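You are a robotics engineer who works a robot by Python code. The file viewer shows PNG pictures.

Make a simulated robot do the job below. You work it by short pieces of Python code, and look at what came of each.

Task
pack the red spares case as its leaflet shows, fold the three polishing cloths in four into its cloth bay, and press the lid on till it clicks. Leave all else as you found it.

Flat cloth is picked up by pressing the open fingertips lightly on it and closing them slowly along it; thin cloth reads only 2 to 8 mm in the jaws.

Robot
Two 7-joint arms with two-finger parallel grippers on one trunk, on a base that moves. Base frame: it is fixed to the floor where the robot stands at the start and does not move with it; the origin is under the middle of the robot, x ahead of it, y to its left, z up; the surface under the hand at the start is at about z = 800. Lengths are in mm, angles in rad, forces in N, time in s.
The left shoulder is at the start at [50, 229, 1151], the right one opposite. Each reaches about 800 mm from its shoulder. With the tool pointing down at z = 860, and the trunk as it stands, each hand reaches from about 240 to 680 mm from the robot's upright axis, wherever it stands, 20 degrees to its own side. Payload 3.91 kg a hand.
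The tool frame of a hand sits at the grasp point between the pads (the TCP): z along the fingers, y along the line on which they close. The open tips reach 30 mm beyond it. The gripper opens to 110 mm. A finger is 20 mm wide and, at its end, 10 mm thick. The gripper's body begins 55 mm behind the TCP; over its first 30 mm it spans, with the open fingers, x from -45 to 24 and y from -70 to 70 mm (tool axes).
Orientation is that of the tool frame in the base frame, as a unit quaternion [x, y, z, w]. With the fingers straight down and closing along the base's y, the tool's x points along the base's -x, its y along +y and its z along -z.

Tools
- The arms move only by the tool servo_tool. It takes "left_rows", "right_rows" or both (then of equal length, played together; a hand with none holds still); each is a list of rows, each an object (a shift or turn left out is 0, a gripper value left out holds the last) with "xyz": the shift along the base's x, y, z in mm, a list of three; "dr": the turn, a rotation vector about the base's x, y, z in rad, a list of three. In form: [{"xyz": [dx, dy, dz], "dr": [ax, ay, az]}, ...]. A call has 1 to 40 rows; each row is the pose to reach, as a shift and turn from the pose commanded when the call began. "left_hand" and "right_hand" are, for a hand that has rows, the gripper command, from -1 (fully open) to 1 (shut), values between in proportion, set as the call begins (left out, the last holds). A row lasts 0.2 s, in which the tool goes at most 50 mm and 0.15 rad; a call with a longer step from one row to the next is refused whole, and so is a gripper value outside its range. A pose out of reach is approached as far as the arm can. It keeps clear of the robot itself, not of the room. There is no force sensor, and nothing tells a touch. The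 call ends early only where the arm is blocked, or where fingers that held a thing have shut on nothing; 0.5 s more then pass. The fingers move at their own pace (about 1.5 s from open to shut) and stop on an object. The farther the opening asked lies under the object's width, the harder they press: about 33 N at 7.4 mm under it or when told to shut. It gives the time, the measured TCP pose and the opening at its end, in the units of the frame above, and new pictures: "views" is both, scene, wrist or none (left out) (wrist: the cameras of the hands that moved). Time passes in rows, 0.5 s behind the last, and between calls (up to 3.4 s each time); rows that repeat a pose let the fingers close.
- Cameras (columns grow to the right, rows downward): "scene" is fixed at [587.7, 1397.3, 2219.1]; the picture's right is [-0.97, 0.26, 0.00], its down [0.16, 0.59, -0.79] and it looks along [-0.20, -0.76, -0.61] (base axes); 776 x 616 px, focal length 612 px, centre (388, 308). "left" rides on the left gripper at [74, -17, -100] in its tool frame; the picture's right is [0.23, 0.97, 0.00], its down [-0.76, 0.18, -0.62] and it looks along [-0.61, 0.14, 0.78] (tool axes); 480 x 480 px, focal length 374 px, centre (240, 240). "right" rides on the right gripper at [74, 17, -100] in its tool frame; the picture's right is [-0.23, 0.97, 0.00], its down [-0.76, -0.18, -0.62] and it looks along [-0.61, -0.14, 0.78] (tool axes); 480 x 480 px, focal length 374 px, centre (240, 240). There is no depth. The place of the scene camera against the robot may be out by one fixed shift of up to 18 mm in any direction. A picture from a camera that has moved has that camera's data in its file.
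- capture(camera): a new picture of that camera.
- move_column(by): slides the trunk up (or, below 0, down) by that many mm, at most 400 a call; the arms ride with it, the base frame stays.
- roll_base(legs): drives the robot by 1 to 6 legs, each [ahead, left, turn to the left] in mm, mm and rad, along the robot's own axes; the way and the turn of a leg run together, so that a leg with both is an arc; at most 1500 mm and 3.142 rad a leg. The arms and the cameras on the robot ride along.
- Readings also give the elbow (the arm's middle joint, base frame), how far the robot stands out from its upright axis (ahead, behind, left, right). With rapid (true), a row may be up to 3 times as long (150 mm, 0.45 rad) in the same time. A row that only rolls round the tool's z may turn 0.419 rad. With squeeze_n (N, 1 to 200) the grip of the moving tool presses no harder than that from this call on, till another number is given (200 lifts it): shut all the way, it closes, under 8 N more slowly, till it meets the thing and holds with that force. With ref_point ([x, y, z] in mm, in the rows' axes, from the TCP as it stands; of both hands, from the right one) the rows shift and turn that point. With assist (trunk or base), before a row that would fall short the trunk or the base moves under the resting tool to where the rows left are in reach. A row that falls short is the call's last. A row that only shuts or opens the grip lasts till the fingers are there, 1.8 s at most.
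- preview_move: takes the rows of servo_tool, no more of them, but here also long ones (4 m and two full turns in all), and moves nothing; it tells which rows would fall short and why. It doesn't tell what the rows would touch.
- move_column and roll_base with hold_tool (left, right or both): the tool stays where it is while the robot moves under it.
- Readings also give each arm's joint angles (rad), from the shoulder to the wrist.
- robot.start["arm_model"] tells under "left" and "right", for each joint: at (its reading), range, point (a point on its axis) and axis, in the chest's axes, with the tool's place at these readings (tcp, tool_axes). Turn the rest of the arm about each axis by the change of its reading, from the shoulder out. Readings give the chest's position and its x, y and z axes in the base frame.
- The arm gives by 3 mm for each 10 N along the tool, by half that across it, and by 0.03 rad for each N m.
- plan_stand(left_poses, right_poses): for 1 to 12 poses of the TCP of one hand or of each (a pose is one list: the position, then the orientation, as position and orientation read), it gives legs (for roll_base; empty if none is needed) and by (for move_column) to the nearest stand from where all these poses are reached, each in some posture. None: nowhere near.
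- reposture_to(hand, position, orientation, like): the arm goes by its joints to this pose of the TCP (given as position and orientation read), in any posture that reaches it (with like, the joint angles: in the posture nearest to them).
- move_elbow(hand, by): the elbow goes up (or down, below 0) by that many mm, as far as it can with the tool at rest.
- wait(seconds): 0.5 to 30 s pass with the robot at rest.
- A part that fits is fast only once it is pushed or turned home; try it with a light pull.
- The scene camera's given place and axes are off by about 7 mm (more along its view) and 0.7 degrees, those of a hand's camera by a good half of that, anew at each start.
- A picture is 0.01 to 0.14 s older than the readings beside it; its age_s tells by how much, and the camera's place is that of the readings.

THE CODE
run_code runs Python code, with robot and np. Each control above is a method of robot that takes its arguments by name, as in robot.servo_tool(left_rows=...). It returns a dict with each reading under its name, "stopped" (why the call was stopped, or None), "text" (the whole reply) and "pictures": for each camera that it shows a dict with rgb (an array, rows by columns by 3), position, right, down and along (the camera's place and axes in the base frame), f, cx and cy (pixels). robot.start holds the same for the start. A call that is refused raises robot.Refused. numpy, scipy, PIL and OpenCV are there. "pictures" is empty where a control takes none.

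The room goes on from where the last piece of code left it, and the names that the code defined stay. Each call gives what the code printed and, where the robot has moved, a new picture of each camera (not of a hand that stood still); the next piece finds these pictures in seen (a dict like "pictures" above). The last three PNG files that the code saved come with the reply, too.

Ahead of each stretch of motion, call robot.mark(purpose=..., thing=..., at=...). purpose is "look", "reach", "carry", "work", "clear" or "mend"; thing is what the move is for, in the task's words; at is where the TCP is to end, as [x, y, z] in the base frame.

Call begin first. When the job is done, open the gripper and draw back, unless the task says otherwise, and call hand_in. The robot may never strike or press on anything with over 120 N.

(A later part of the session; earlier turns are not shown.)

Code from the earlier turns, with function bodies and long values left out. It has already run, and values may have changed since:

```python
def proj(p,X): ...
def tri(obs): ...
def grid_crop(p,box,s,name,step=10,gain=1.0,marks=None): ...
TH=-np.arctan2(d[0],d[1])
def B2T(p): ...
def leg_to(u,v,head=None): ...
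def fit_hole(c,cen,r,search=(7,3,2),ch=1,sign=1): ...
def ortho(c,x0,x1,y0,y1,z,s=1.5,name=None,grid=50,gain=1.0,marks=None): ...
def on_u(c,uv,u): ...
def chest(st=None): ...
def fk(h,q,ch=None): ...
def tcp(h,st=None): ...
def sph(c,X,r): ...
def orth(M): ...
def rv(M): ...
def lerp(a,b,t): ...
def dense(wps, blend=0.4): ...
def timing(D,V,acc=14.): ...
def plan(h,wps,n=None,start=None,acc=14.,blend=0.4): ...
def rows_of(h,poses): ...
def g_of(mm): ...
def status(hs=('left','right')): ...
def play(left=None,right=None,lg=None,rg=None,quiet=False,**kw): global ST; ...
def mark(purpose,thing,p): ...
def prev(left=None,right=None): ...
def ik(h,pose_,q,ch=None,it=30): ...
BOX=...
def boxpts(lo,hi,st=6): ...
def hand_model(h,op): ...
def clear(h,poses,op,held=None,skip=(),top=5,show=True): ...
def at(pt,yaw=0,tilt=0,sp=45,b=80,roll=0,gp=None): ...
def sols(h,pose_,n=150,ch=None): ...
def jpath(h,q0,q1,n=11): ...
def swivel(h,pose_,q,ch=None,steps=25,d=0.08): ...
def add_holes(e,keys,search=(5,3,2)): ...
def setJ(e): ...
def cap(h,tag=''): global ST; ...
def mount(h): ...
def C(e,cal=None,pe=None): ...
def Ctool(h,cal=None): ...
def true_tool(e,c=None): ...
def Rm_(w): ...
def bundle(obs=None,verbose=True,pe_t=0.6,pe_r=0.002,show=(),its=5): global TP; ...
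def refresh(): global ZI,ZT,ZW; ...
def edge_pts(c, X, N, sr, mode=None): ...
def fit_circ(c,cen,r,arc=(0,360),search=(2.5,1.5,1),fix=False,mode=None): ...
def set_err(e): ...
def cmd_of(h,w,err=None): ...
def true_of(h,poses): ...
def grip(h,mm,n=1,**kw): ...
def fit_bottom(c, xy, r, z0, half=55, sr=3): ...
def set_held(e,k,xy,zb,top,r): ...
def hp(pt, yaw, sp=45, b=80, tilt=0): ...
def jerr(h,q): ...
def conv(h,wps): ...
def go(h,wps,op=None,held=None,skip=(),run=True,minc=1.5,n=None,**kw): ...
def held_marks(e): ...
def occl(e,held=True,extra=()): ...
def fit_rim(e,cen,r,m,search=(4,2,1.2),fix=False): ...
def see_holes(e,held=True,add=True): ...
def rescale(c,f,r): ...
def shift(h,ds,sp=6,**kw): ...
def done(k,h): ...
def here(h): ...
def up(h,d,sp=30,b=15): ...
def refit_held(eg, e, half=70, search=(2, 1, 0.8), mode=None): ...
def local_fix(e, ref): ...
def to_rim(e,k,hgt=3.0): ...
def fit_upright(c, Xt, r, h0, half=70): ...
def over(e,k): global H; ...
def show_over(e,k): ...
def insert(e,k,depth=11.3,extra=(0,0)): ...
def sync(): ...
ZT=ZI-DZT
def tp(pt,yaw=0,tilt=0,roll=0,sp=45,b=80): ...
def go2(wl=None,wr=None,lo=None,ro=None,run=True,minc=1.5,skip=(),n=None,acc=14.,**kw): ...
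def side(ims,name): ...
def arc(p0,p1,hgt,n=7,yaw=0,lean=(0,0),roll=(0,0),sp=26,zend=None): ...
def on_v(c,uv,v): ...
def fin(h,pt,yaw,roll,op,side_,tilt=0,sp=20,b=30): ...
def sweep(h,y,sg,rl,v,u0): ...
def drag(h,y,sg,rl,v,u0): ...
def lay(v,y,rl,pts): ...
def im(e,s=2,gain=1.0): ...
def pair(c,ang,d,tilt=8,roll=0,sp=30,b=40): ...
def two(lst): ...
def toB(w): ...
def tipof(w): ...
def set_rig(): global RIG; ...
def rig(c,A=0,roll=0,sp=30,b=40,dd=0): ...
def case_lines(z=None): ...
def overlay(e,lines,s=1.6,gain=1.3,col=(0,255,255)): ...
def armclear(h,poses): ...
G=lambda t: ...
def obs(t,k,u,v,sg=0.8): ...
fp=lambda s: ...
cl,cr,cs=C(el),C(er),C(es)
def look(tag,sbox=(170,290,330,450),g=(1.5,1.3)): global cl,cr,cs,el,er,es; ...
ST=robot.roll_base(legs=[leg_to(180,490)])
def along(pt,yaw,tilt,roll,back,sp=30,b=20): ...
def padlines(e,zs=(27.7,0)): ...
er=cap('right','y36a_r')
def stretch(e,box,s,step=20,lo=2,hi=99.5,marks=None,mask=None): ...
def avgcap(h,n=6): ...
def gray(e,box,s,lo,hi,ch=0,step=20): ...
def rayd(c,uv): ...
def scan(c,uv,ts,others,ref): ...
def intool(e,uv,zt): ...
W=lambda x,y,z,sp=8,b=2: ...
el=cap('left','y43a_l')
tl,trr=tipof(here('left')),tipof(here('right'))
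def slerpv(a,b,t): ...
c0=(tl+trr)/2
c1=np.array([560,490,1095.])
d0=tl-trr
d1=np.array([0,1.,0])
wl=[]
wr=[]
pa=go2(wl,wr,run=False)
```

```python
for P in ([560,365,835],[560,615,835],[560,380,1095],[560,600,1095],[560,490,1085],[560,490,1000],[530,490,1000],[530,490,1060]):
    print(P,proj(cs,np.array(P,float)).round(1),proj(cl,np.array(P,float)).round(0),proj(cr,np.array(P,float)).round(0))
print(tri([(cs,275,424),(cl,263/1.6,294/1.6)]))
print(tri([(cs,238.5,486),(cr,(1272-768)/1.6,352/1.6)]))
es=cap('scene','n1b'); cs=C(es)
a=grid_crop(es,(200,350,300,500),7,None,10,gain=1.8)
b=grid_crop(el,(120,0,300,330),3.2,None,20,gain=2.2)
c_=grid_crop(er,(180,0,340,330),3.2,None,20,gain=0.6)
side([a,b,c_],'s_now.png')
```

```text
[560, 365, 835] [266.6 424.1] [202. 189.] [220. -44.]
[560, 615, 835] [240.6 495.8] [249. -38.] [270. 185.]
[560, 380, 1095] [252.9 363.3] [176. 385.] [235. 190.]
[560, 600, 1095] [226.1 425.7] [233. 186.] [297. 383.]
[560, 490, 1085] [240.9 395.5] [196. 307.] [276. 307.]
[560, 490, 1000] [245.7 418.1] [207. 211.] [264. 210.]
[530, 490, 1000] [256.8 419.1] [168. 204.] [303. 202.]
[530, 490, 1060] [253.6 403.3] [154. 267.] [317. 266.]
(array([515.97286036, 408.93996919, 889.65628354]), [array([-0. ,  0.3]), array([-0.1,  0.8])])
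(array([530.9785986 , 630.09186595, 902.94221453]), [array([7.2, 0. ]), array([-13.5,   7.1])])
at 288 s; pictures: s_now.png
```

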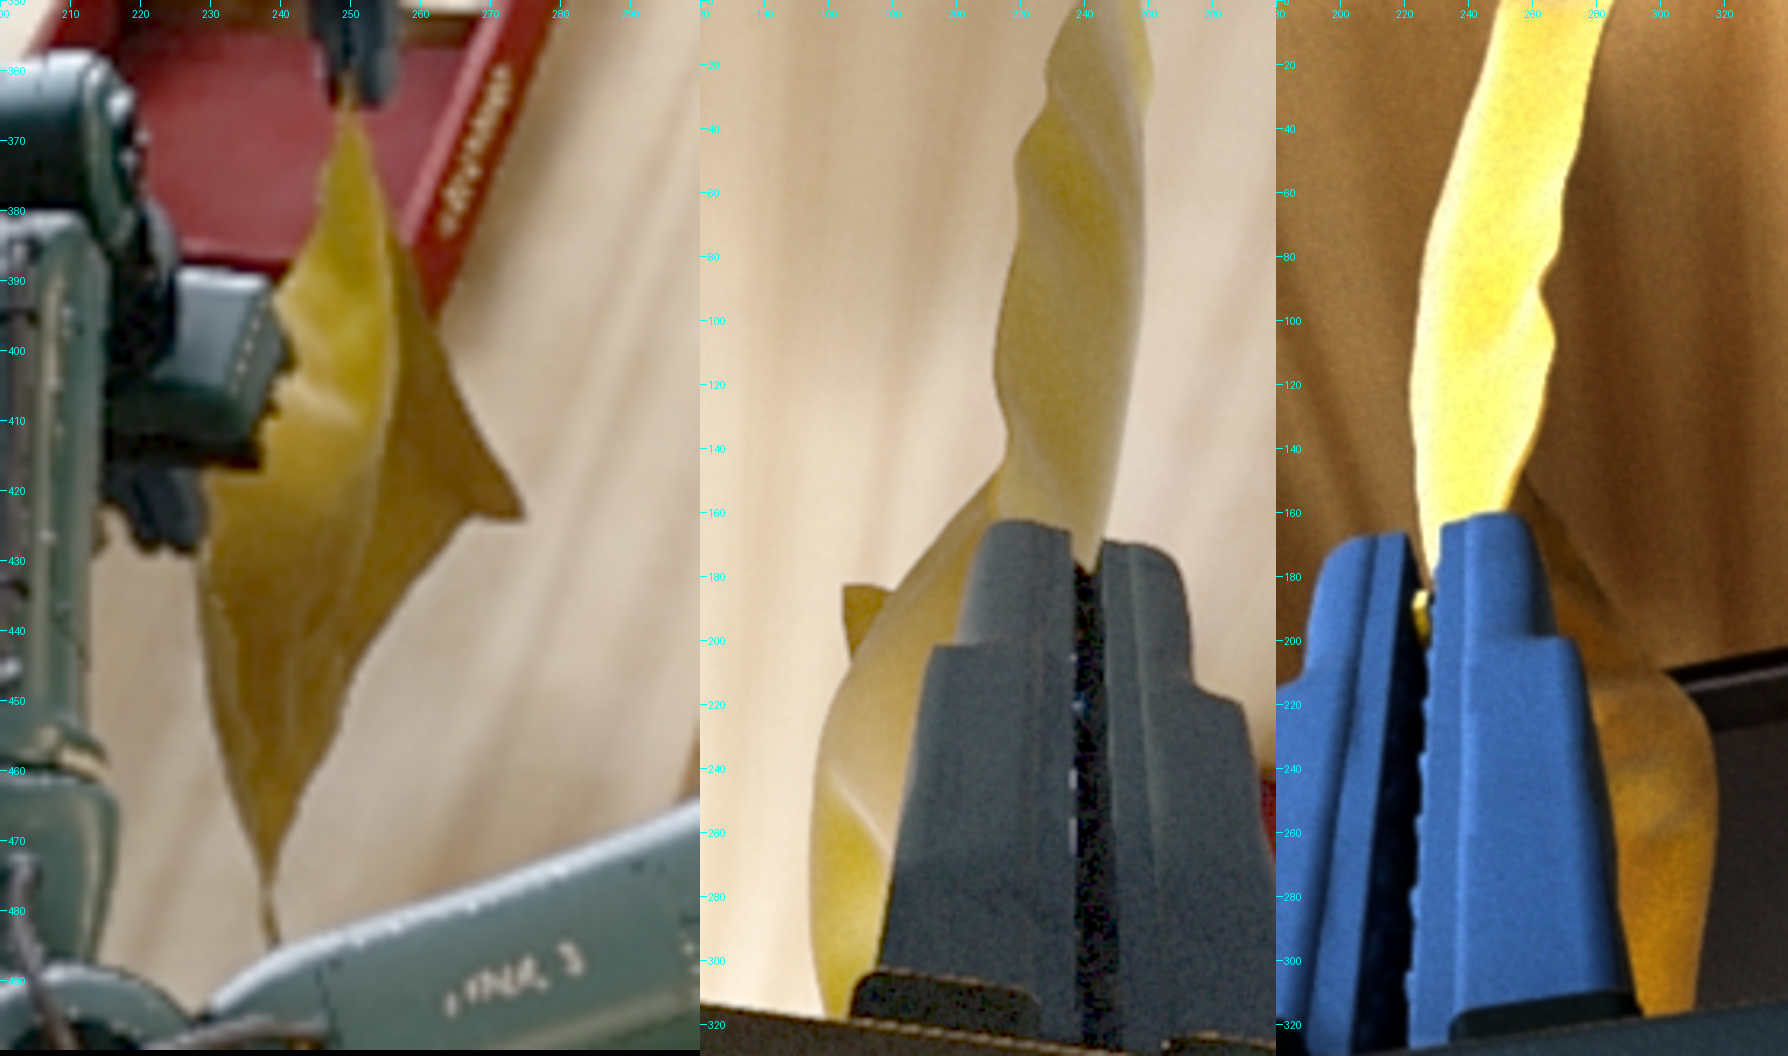

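```python
print(ST['robot x, y, heading'],B2T([*ST['robot x, y, heading'][:2],0]),chest()[0] if isinstance(chest(),tuple) else chest())
print({k:v for k,v in ST.items() if 'stands' in k or 'out' in k})
def PP(u,z,roll,d=230,v=490,tilt=12,sp=40,b=50,A=0): return pair([u,v,z],A,d,tilt,roll,sp,b)
for nm,w in (('comb',[PP(470,1090,0),PP(430,1040,0),PP(440,990,0)]),('drag',[PP(470,1090,0),PP(430,1040,0),PP(440,990,0),PP(560,920,-10),PP(720,880,-15)]),('fold',[PP(720,880,-15),PP(650,900,10),PP(570,860,30),PP(525,815,40)])):
    print(nm); wl,wr=two(w); pa=go2(wl,wr,run=False,skip=['table'])
    for h in pa: armclear(h,pa[h])
```

```text
[340.2, 388.3, -0.374] [176.17841021 485.25673388   0.        ] [ 182.09622195  486.59445738 1150.        ]
{"left joints allow a turn about the tool's z of": [2.793, -3.84], "right joints allow a turn about the tool's z of": [3.84, -2.793], 'stands out': [440.0, 300.0, 490.0, 480.0]}
comb
left 8 rows; clear: body-shelf 158@0, body-leaflet 169@0, neck-shelf 193@0
right 8 rows; clear: body-shelf 158@0, body-leaflet 169@0, neck-shelf 193@0
hands apart 165
left hand would fall short: row 7, 8 (row 7: joint 4 at its end (1 is at the shoulder); short by 21.0 mm and 0.0 rad; the last pose is in reach with the trunk moved by -50.0 mm; with assist the robot looks for a place from which the rows are in reach)
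left arm clear 192 @ 0 ik err 5.3 q end [ 1.64  0.92 -1.38  2.51  1.77 -1.46  0.06] elbow [ 435.  951. 1168.]
right arm clear 190 @ 0 ik err 0.2 q end [ 1.96  0.89 -1.71  2.51  1.84 -1.27  0.02] elbow [ 427.   28. 1227.]
drag
left 15 rows; clear: wrist-shelf 7@13, wrist-leaflet 38@13, neck-shelf 46@13
right 15 rows; clear: wrist-shelf 7@13, wrist-leaflet 38@13, neck-shelf 46@13
hands apart 165
every row is in reach
left arm clear 0 @ 13 ik err 0.3 q end [ 1.43  0.39 -1.52  1.03  1.79 -1.58 -0.96] elbow [ 524.  815. 1111.]
right arm clear -1 @ 13 ik err 0.2 q end [ 1.56  0.35 -1.79  1.    2.   -1.48 -1.  ] elbow [ 529.  169. 1142.]
fold
left 17 rows; clear: wrist-shelf -3@6, wrist-leaflet 21@6, neck-shelf 26@6
right 17 rows; clear: wrist-shelf -3@6, wrist-leaflet 21@6, neck-shelf 26@6
hands apart 150
every row is in reach
left arm clear -9 @ 6 ik err 0.2 q end [ 1.05  0.84 -1.9   2.46  0.04 -1.42  0.36] elbow [ 421.  934. 1034.]
right arm clear -11 @ 6 ik err 0.3 q end [ 1.35  0.7  -2.19  2.45  0.11 -1.41  0.61] elbow [ 470.   70. 1084.]
at 288 s; pictures: scene
```

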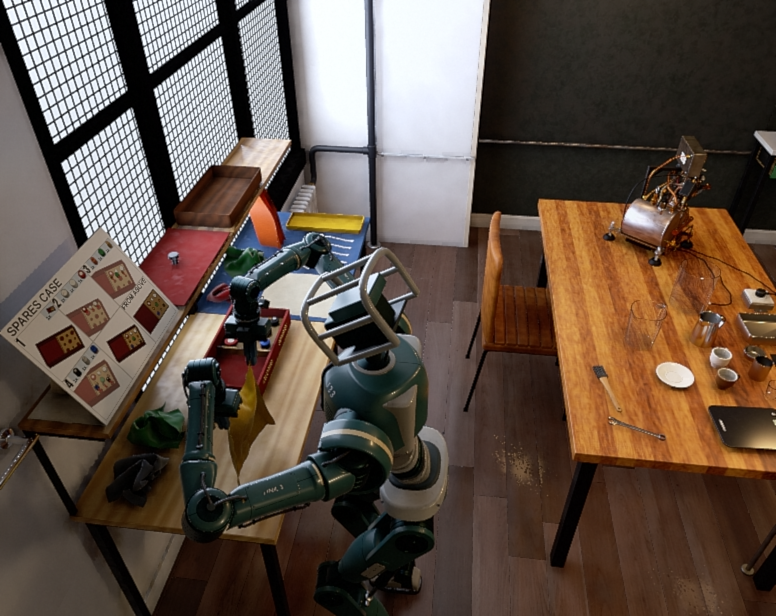

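```python
mark('work','yellow polishing cloth: lay it out flat on the table',[500,490,1124])
ST=robot.roll_base(legs=[leg_to(115,488)]); sync(); print(ST['stopped'],B2T([*ST['robot x, y, heading'][:2],0]),ST['robot x, y, heading'][2],TH)
set_rig()
w=[PP(450,1075,-5,d=226),PP(428,1030,-8),PP(435,985,-12),PP(510,930,-15,d=232),PP(620,875,-15,d=232),PP(722,835,-10,d=232,sp=30)]
wl,wr=two(w); pa=go2(wl,wr,run=False,skip=['table'])
for h in pa: armclear(h,pa[h])
```

```text
None [120.93065141 487.14489379   0.        ] -0.373 -0.37120391601379366
rig [ 499.4  493.  1095. ] 0.2 220.0
left 15 rows; clear: wrist-shelf 49@12, wrist-leaflet 80@12, neck-shelf 87@12
right 15 rows; clear: wrist-shelf 49@12, cam-wL 57@14, wrist-leaflet 80@12
hands apart 165
every row is in reach
left arm clear 42 @ 12 ik err 0.2 q end [ 1.38  0.15 -1.52  0.51  1.72 -1.51 -1.24] elbow [ 476.  744. 1093.]
right arm clear 41 @ 12 ik err 0.1 q end [ 1.44  0.12 -1.77  0.46  1.96 -1.46 -1.27] elbow [ 479.  244. 1106.]
at 290 s; pictures: scene, right, left
```

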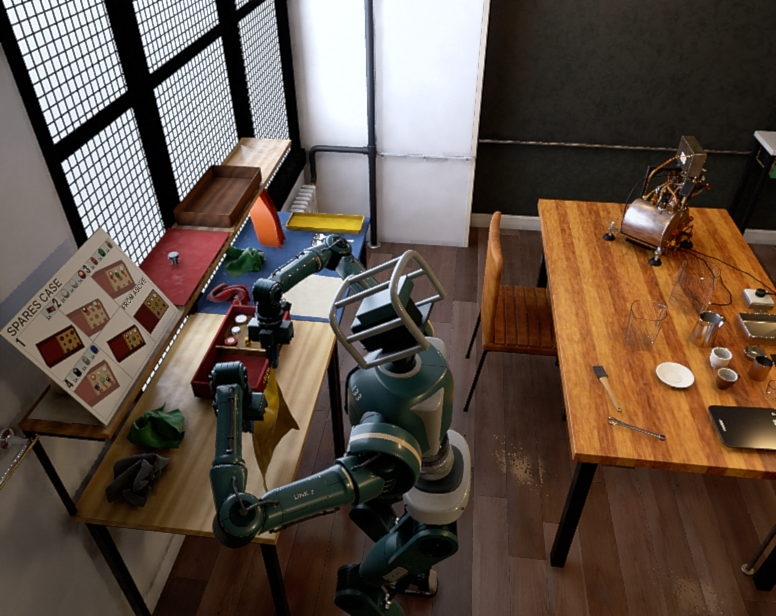

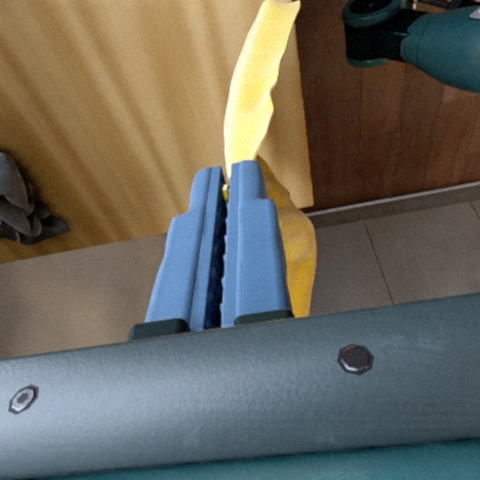

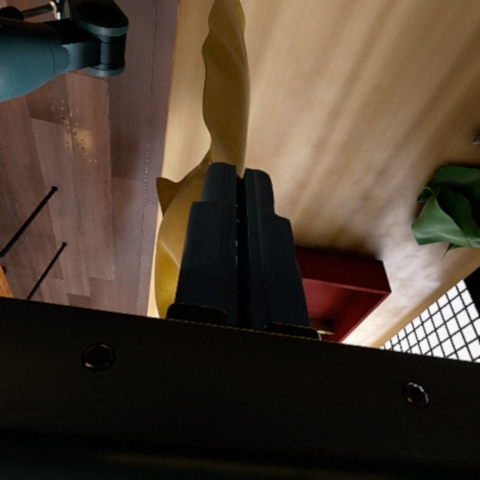

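```python
w=[PP(450,1075,-5,d=226),PP(428,1030,-8),PP(435,985,-12),PP(510,930,-15,d=232,sp=32),PP(620,875,-12,d=232,sp=32),PP(712,835,-3,d=232,sp=26)]
wl,wr=two(w); mark('work','yellow polishing cloth: drag it flat over the table edge',[712,490,865])
go2(wl,wr,skip=['table'])
```

```text
left 16 rows; clear: wrist-shelf 62@15, wrist-leaflet 92@14, neck-shelf 96@14
right 16 rows; clear: cam-wL 57@15, wrist-shelf 62@15, cam-wF 85@13
hands apart 165
left t 294.7 at [714.1 614.5 864.1] err [-0.3 -0.3  0.4] [0.1 0.1 0. ] open 1.8 elbow [ 464.  801. 1088.] q [ 1.36  0.34 -1.5   0.92  1.61 -1.38 -1.02]
right t 294.7 at [715.4 363.2 863.7] err [-0.7 -0.5  0.1] [-0.2 -0.   0.2] open 2.2 elbow [ 470.  182. 1119.] q [ 1.48  0.32 -1.78  0.9   1.86 -1.27 -1.04]
at 295 s; pictures: scene, right, left
```

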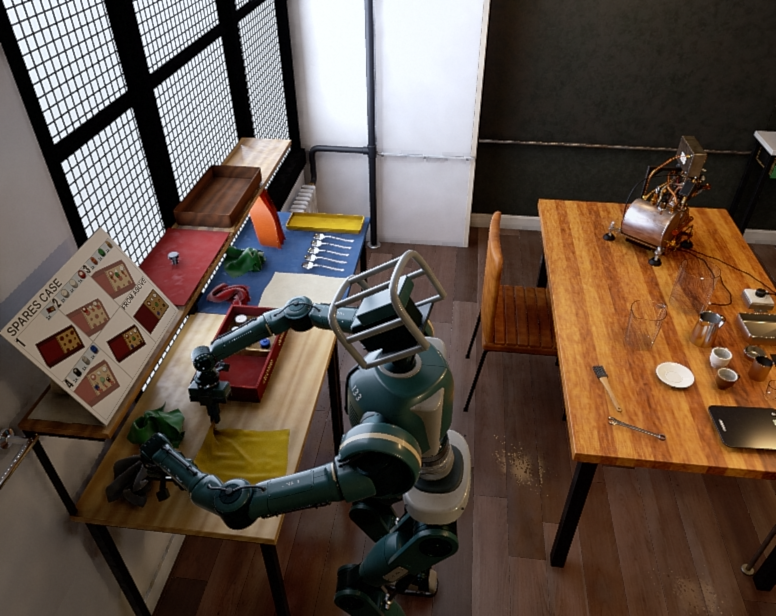

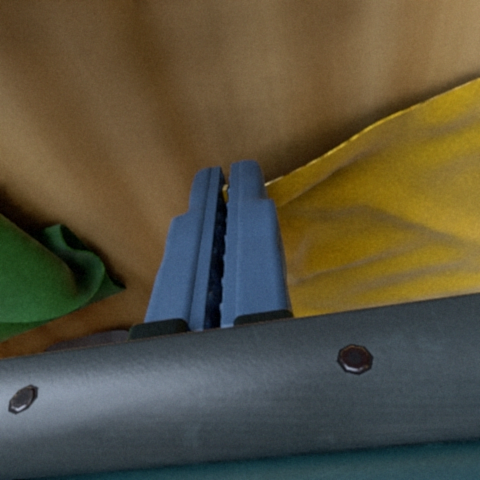

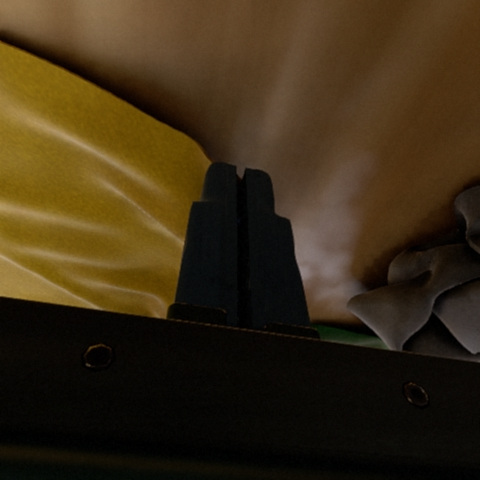

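```python
look('n2',None)
side([ortho(cs,420,800,320,680,ZT+1,2.2,gain=1.3),ortho(cl,420,800,320,680,ZT+1,1.5,gain=1.5),ortho(cr,420,800,320,680,ZT+1,1.5,gain=1.0)],'s_now.png')
```

```text
at 295 s; pictures: w_now.png, s_now.png
```

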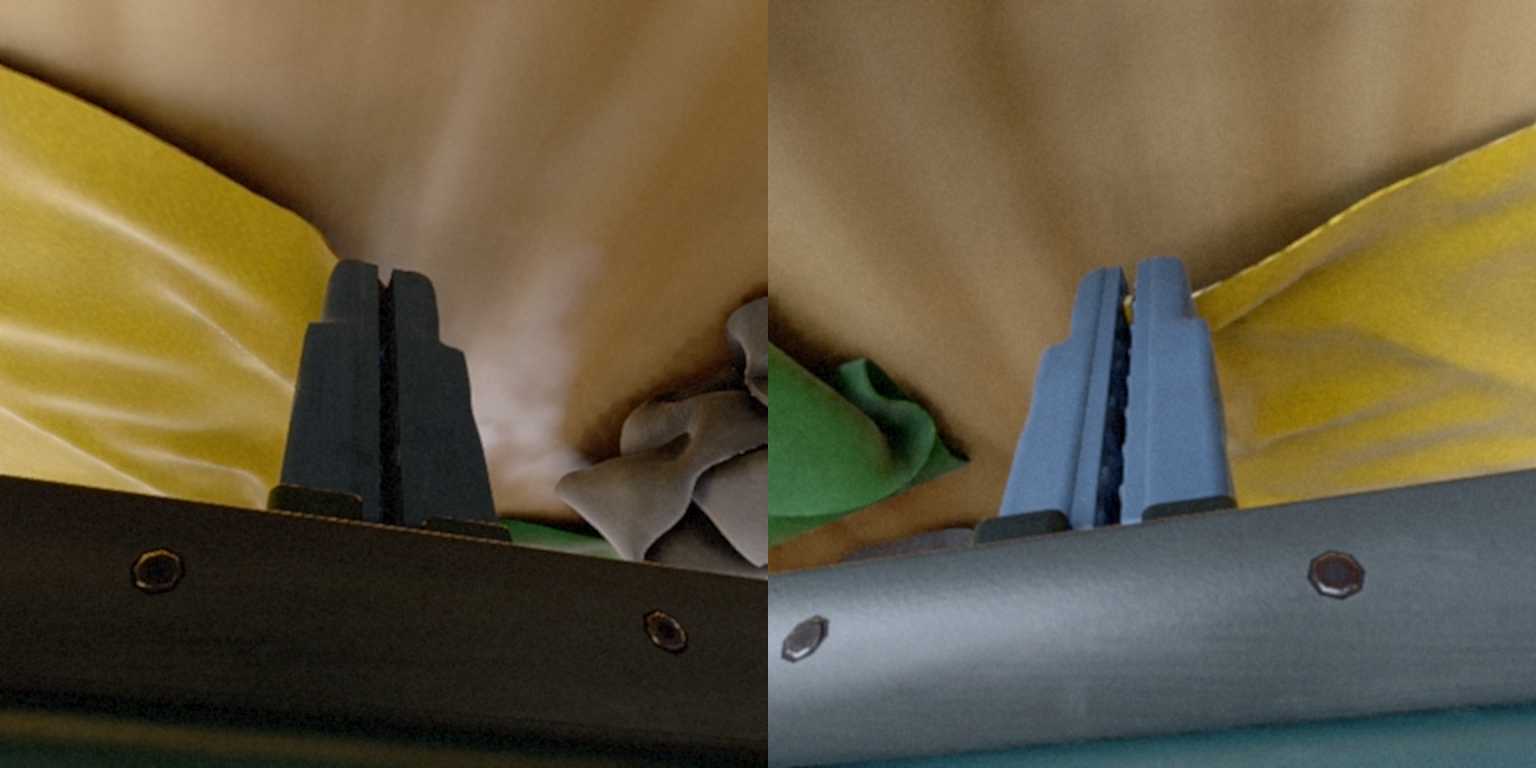

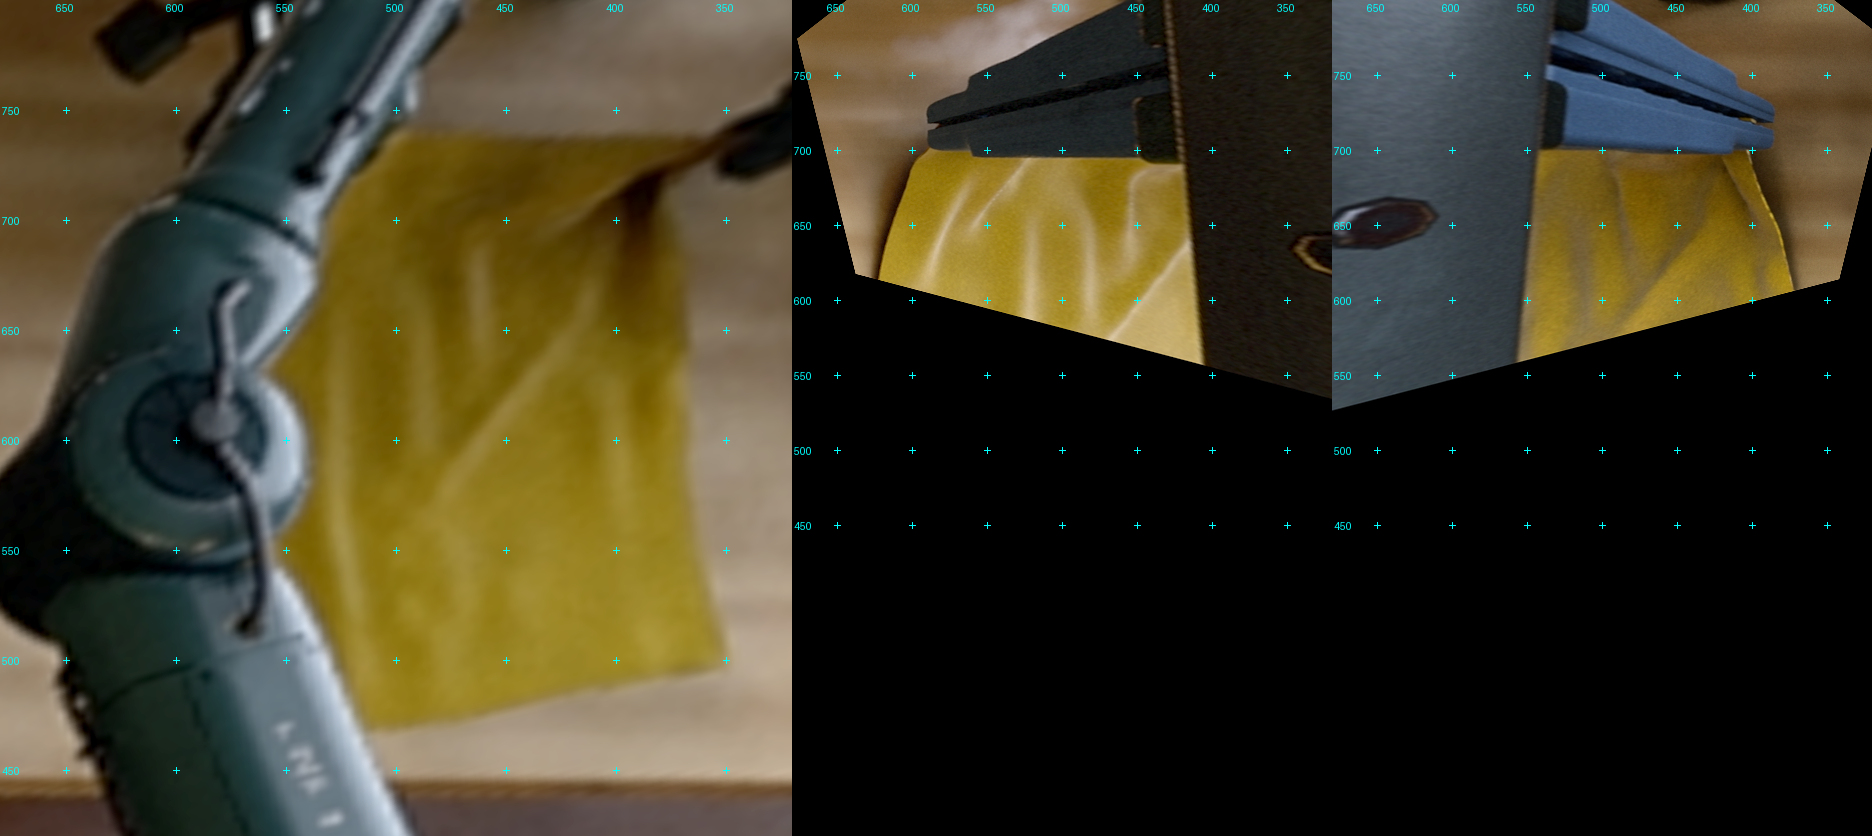

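```python
acc=np.zeros(es['rgb'].shape)
for i in range(6): e=cap('scene','n2b'); acc+=e['rgb']
e=dict(e); e['rgb']=(acc/6).astype(np.uint8); cs=C(e)
a=grid_crop(e,(185,405,305,495),9,None,10,gain=1.5)
b=grid_crop(er,(200,60,480,320),2.8,None,20,gain=1.4)
side([a,b],'s_now.png')
print(proj(cs,tipof(here('right'))),proj(cs,tipof(here('left'))))
```

```text
[216.10620363 421.79555439] [186.69311171 487.21523782]
at 295 s; pictures: s_now.png
```

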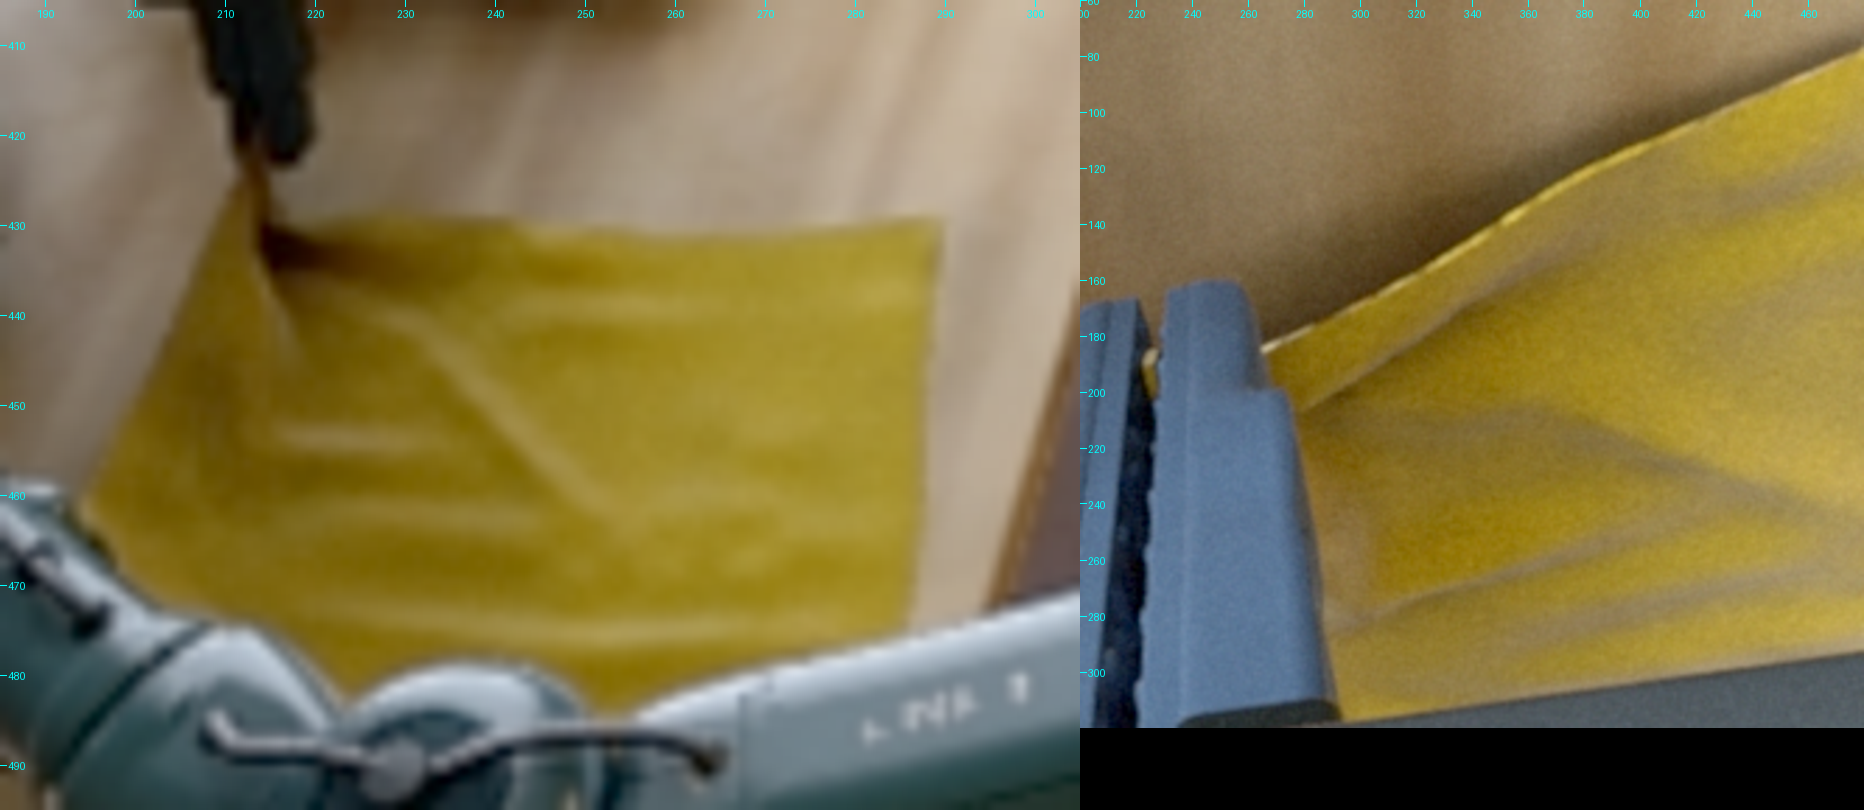

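```python
def PQ(u,v,z,A,roll,d=234,tilt=12,sp=30,b=40): return pair([u,v,z],A,d,tilt,roll,sp,b)
w=[PQ(700,500,872,4,2),PQ(650,504,897,8,14),PQ(580,498,893,10,26)]
wl,wr=two(w)
pa=go2(wl+two([PQ(496,484,815,10,40)])[0],wr+two([PQ(496,484,815,10,40)])[1],run=False)
for h in pa: armclear(h,pa[h])
mark('work','yellow polishing cloth: first fold',[500,484,840])
go2(wl,wr,skip=['table'])
```

```text
left 13 rows; clear: finger-table 7@12, wrist-shelf 60@0, body-table 71@12
right 13 rows; clear: finger-table 7@12, body-table 38@12, wrist-shelf 50@1
hands apart 154
every row is in reach
left arm clear 53 @ 0 ik err 0.0 q end [ 1.11  0.69 -1.92  2.4   0.13 -1.6   0.55] elbow [ 393.  900. 1031.]
right arm clear 41 @ 1 ik err 0.3 q end [ 1.34  0.89 -2.05  2.32  0.2  -1.05  0.27] elbow [ 373.   31. 1094.]
left 9 rows; clear: wrist-shelf 60@0, neck-shelf 89@1, wrist-leaflet 90@0
right 9 rows; clear: wrist-shelf 50@1, cam-wL 66@0, wrist-leaflet 78@1
hands apart 164
left t 297.3 at [547.6 618.1 919.2] err [-0.9 -0.4  0.5] [ 0.  -0.1  0.1] open 1.8 elbow [ 394.  930. 1114.] q [ 1.42  0.82 -1.65  2.23  0.88 -1.32  0.17]
right t 297.3 at [591.  372.5 919.6] err [-1.3  0.1  0.4] [0.4 0.1 0. ] open 2.2 elbow [ 405.   57. 1171.] q [ 1.69  0.78 -1.93  2.03  1.14 -0.92 -0.26]
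at 297 s; pictures: scene, right, left
```

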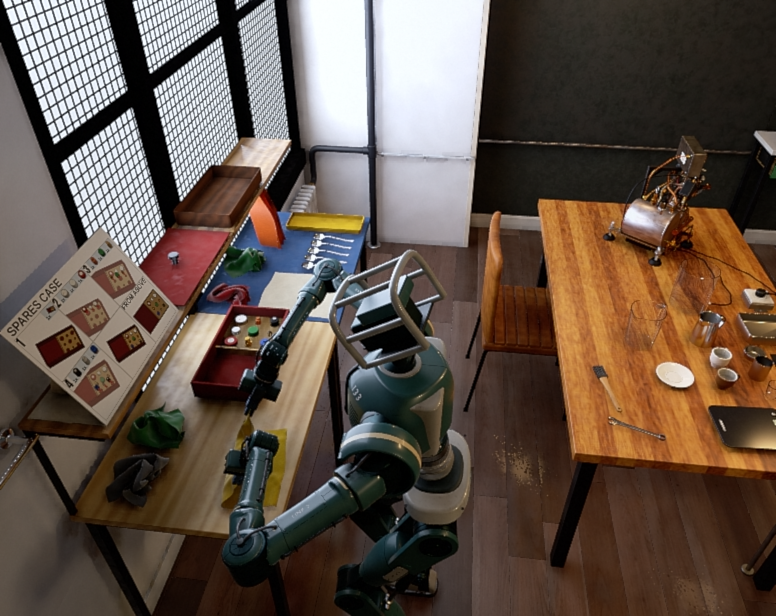

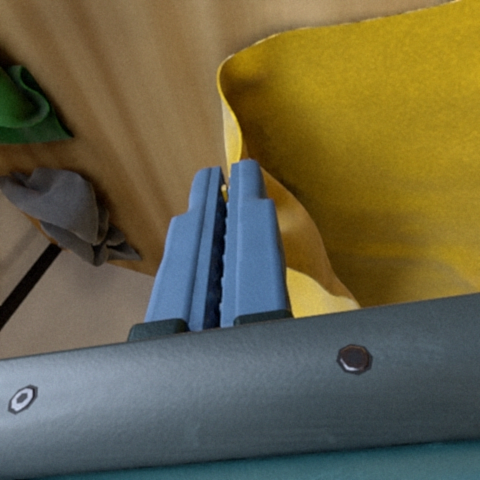

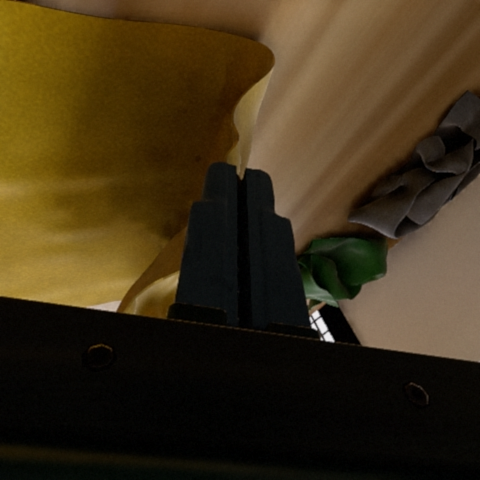

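```python
look('n3',None)
side([ortho(cs,420,720,320,680,ZT+1,1.8,gain=1.3),ortho(cl,420,720,320,680,ZT+1,1.8,gain=1.5),ortho(cr,420,720,320,680,ZT+1,1.8,gain=1.0)],'s_now.png')
```

```text
at 298 s; pictures: w_now.png, s_now.png
```

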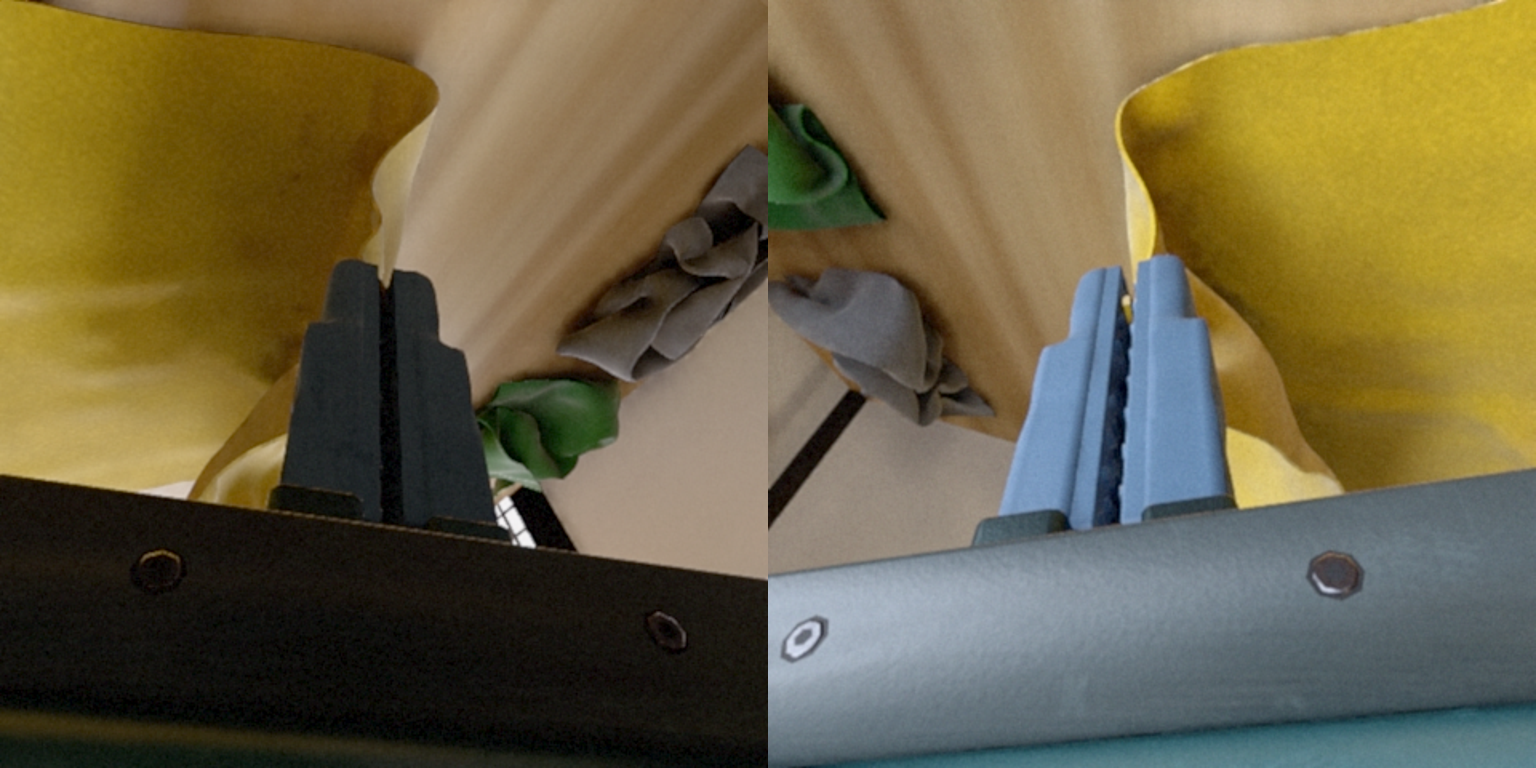

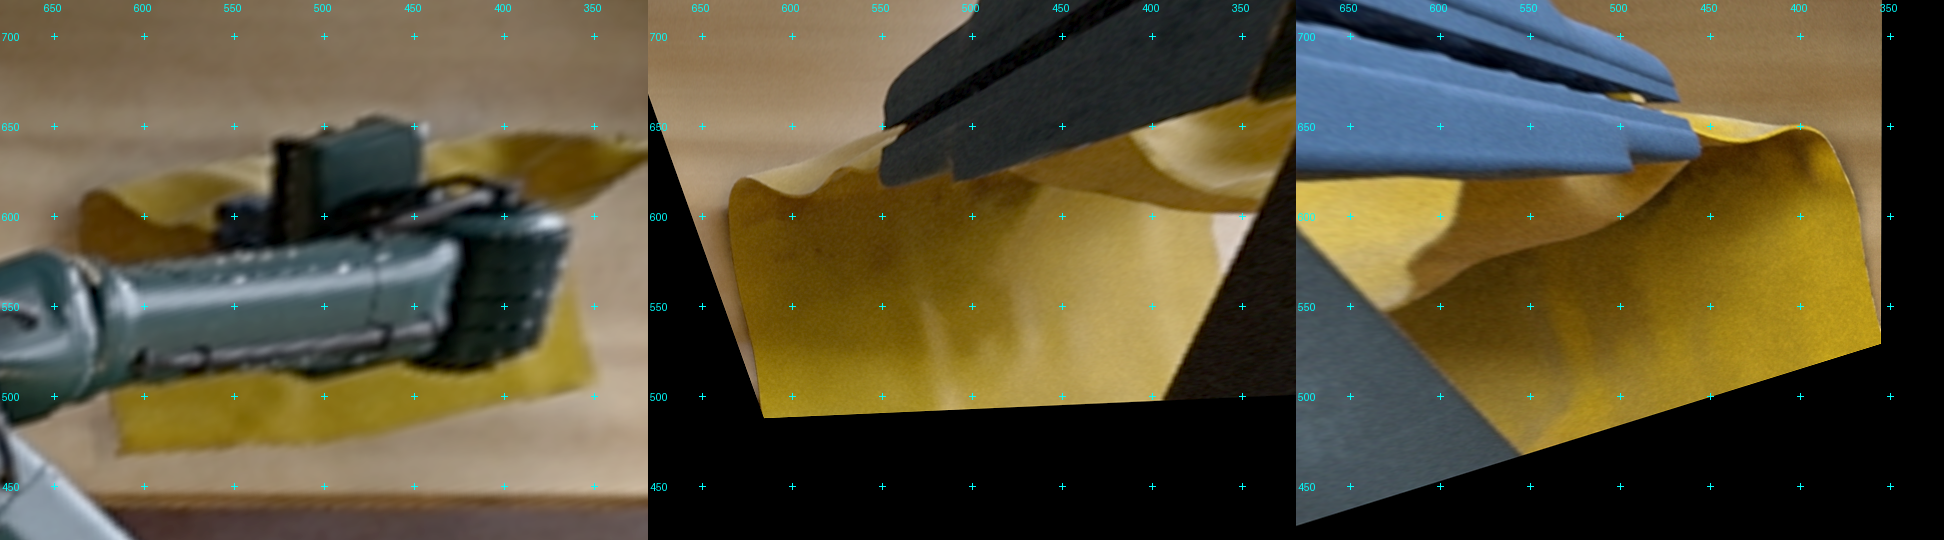

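```python
w=[PQ(548,491,872,9,33,d=247,sp=18)]
wl,wr=two(w); go2(wl,wr,skip=['table'])
look('n4',None)
side([ortho(cs,420,720,320,680,ZT+1,1.8,gain=1.3),ortho(cl,420,720,320,680,ZT+1,1.8,gain=1.5),ortho(cr,420,720,320,680,ZT+1,1.8,gain=1.0)],'s_now.png')
```

```text
left 4 rows; clear: body-shelf 237@0, body-leaflet 261@0, neck-shelf 275@0
right 4 rows; clear: finger-wF 109@3, finger-wL 109@3, cam-wF 113@0
hands apart 166
left t 299.0 at [514.9 617.5 896.7] err [-0.  -0.1  0.8] [-0.1 -0.  -0. ] open 1.8 elbow [ 389.  931. 1092.] q [ 1.32  0.82 -1.73  2.37  0.59 -1.4   0.33]
right t 299.0 at [555.9 358.9 897.1] err [-0.5  0.   0.6] [ 0.2 -0.   0.1] open 2.2 elbow [ 384.   34. 1146.] q [ 1.59  0.87 -1.96  2.22  0.75 -0.96 -0.01]
at 299 s; pictures: scene, right, left, w_now.png, s_now.png
```

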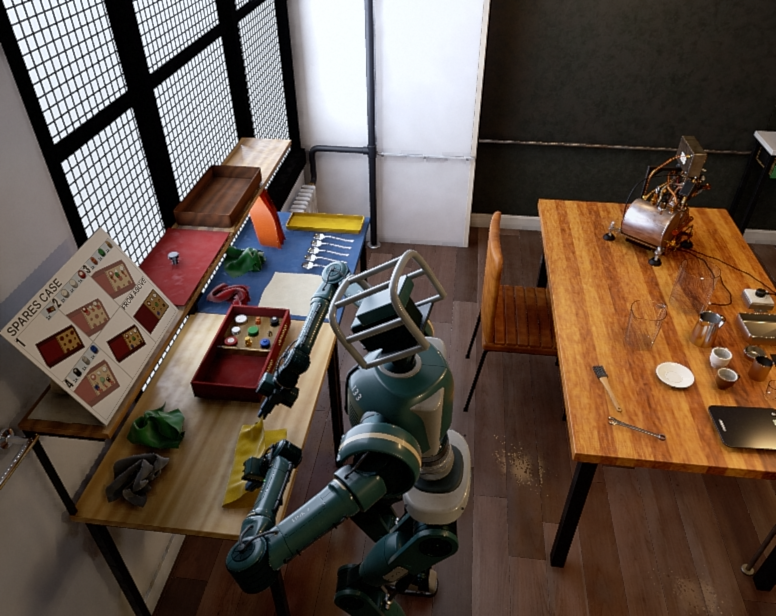

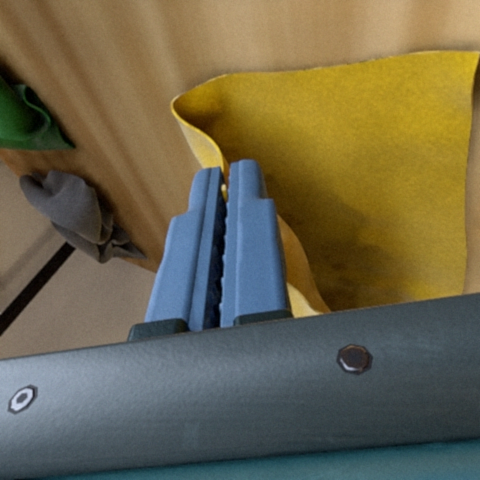

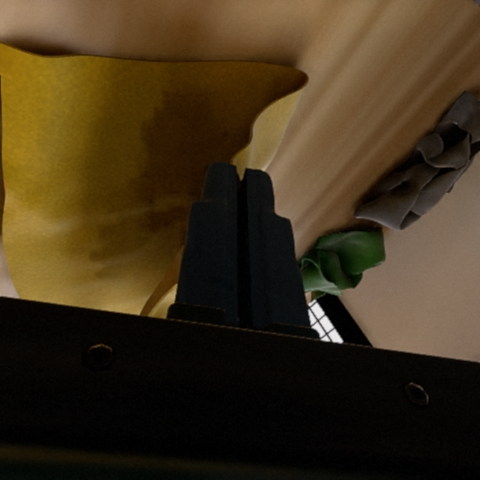

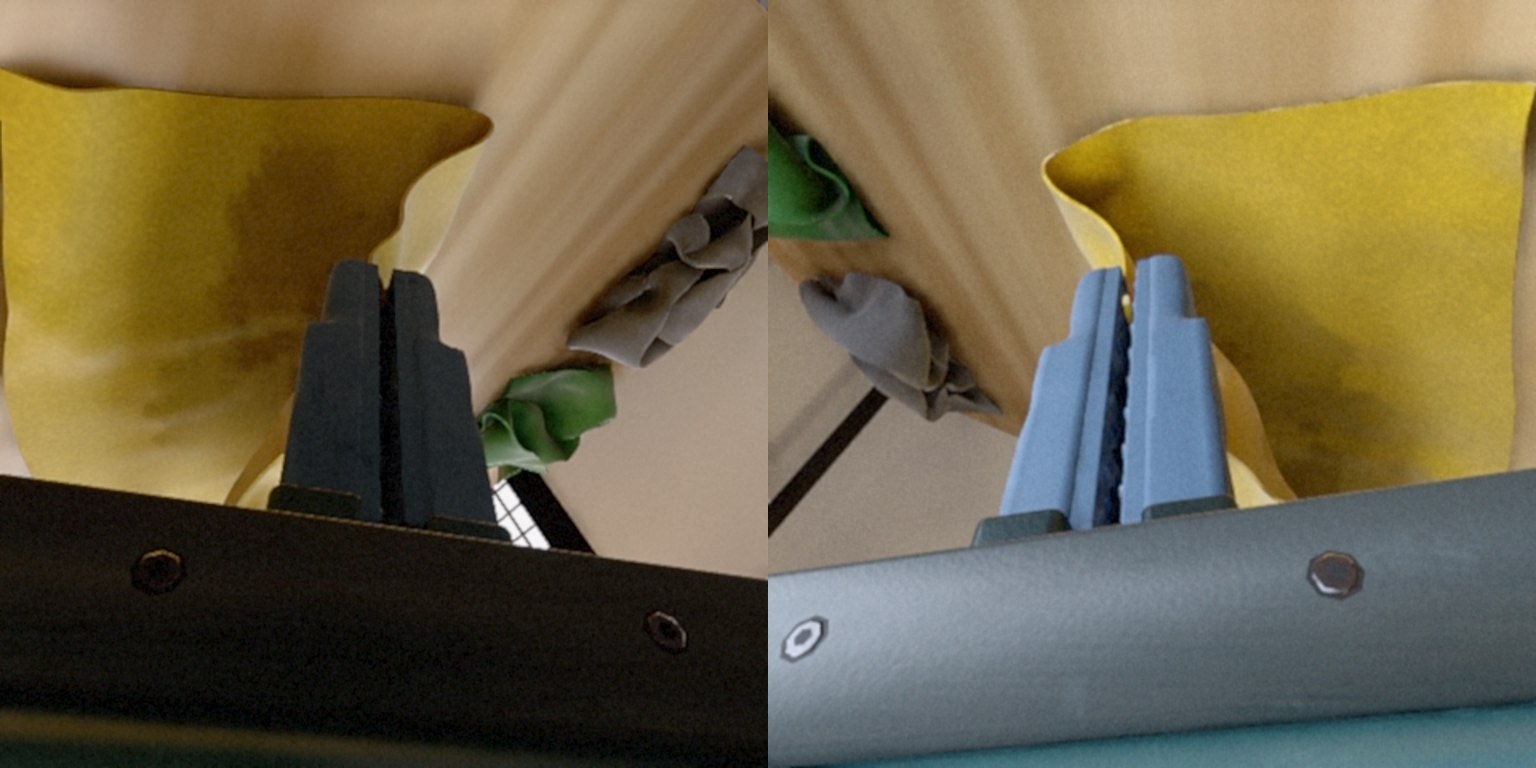

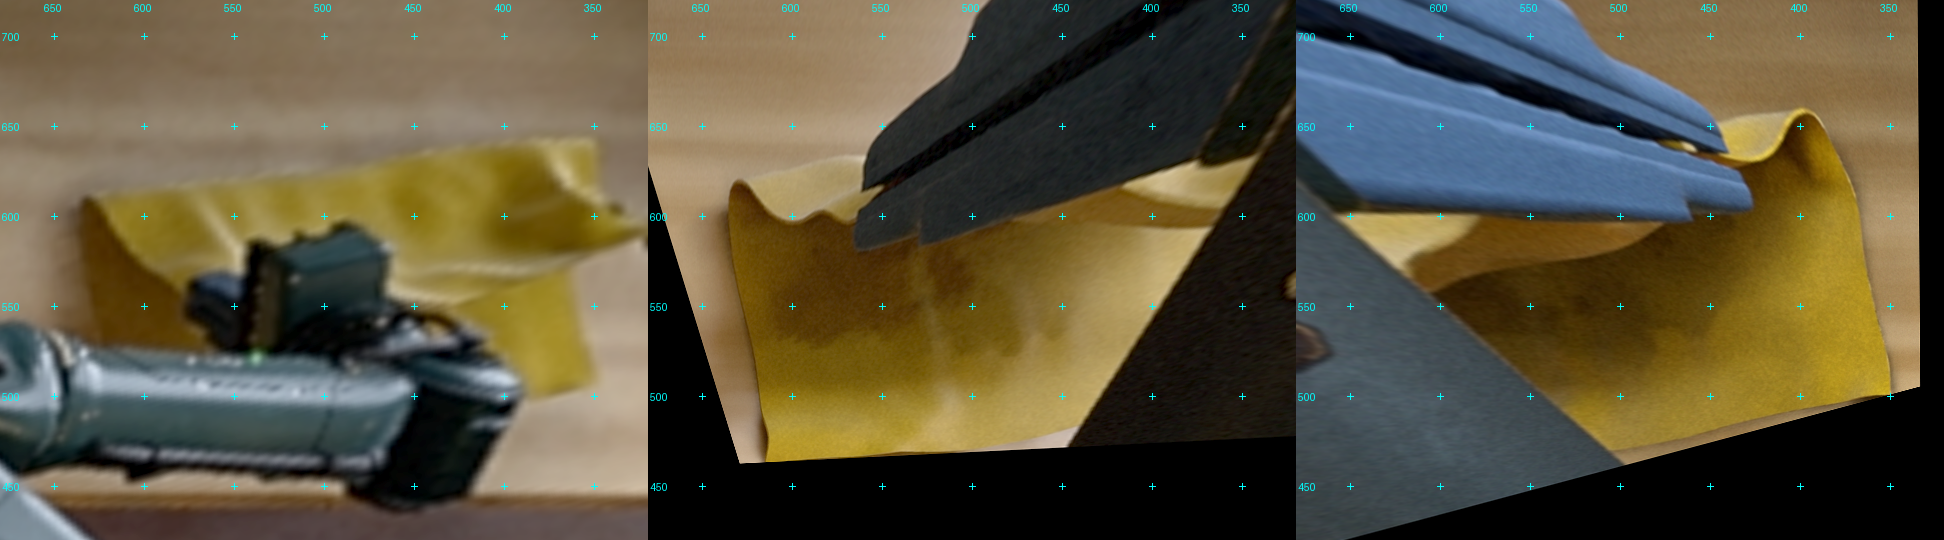

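```python
w=[PQ(517,487,846,8.8,37,d=252,sp=18,b=25),PQ(497,484.3,816,8.6,40,d=253,sp=14)]
wl,wr=two(w); go2(wl,wr,skip=[])
```

```text
left 6 rows; clear: finger-table 8@5, body-table 70@5, neck-table 89@5
right 6 rows; clear: finger-table 8@5, body-table 40@5, cam-table 65@5
hands apart 172
left t 300.8 at [461.5 612.9 837.3] err [-0.5 -0.4 -0.1] [-0.1 -0.  -0.2] open 1.8 elbow [ 383.  914. 1038.] q [ 1.12  0.74 -1.93  2.41  0.11 -1.54  0.52]
right t 300.8 at [501.5 349.6 838.5] err [-0.9  0.5  0.3] [0.  0.1 0.3] open 2.2 elbow [ 365.   24. 1093.] q [ 1.33  0.92 -2.04  2.34  0.2  -1.05  0.26]
at 301 s; pictures: scene, right, left
```

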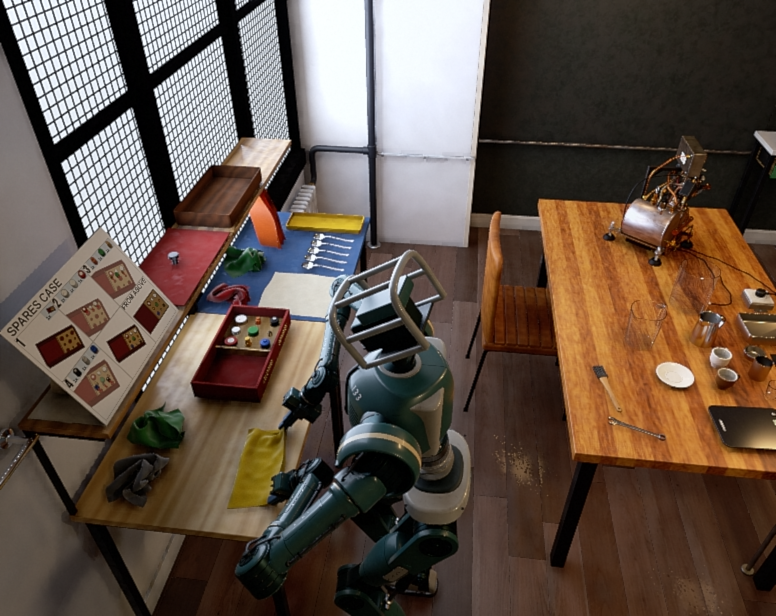

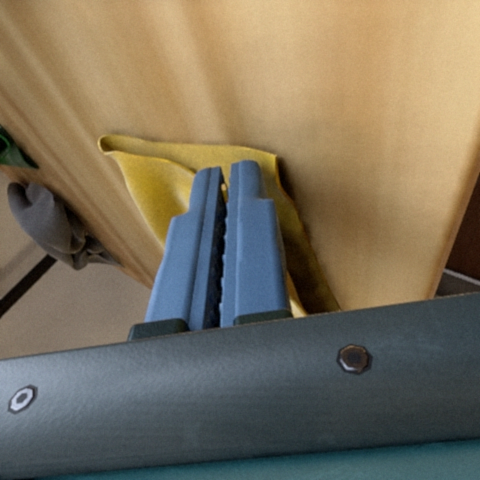

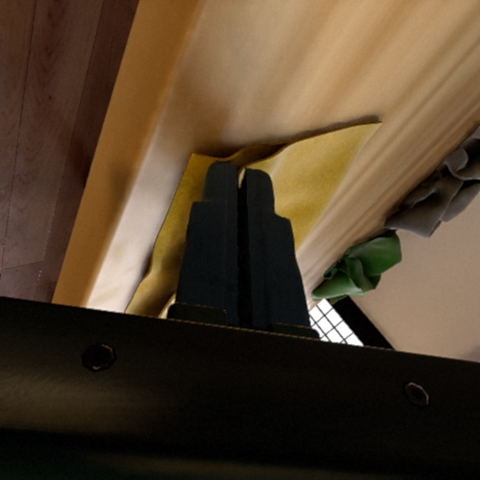

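```python
look('n5',None)
side([ortho(cs,420,720,320,680,ZT+3,1.8,gain=1.3),ortho(cl,420,720,320,680,ZT+3,1.8,gain=1.5),ortho(cr,420,720,320,680,ZT+3,1.8,gain=1.0)],'s_now.png')
```

```text
at 301 s; pictures: w_now.png, s_now.png
```

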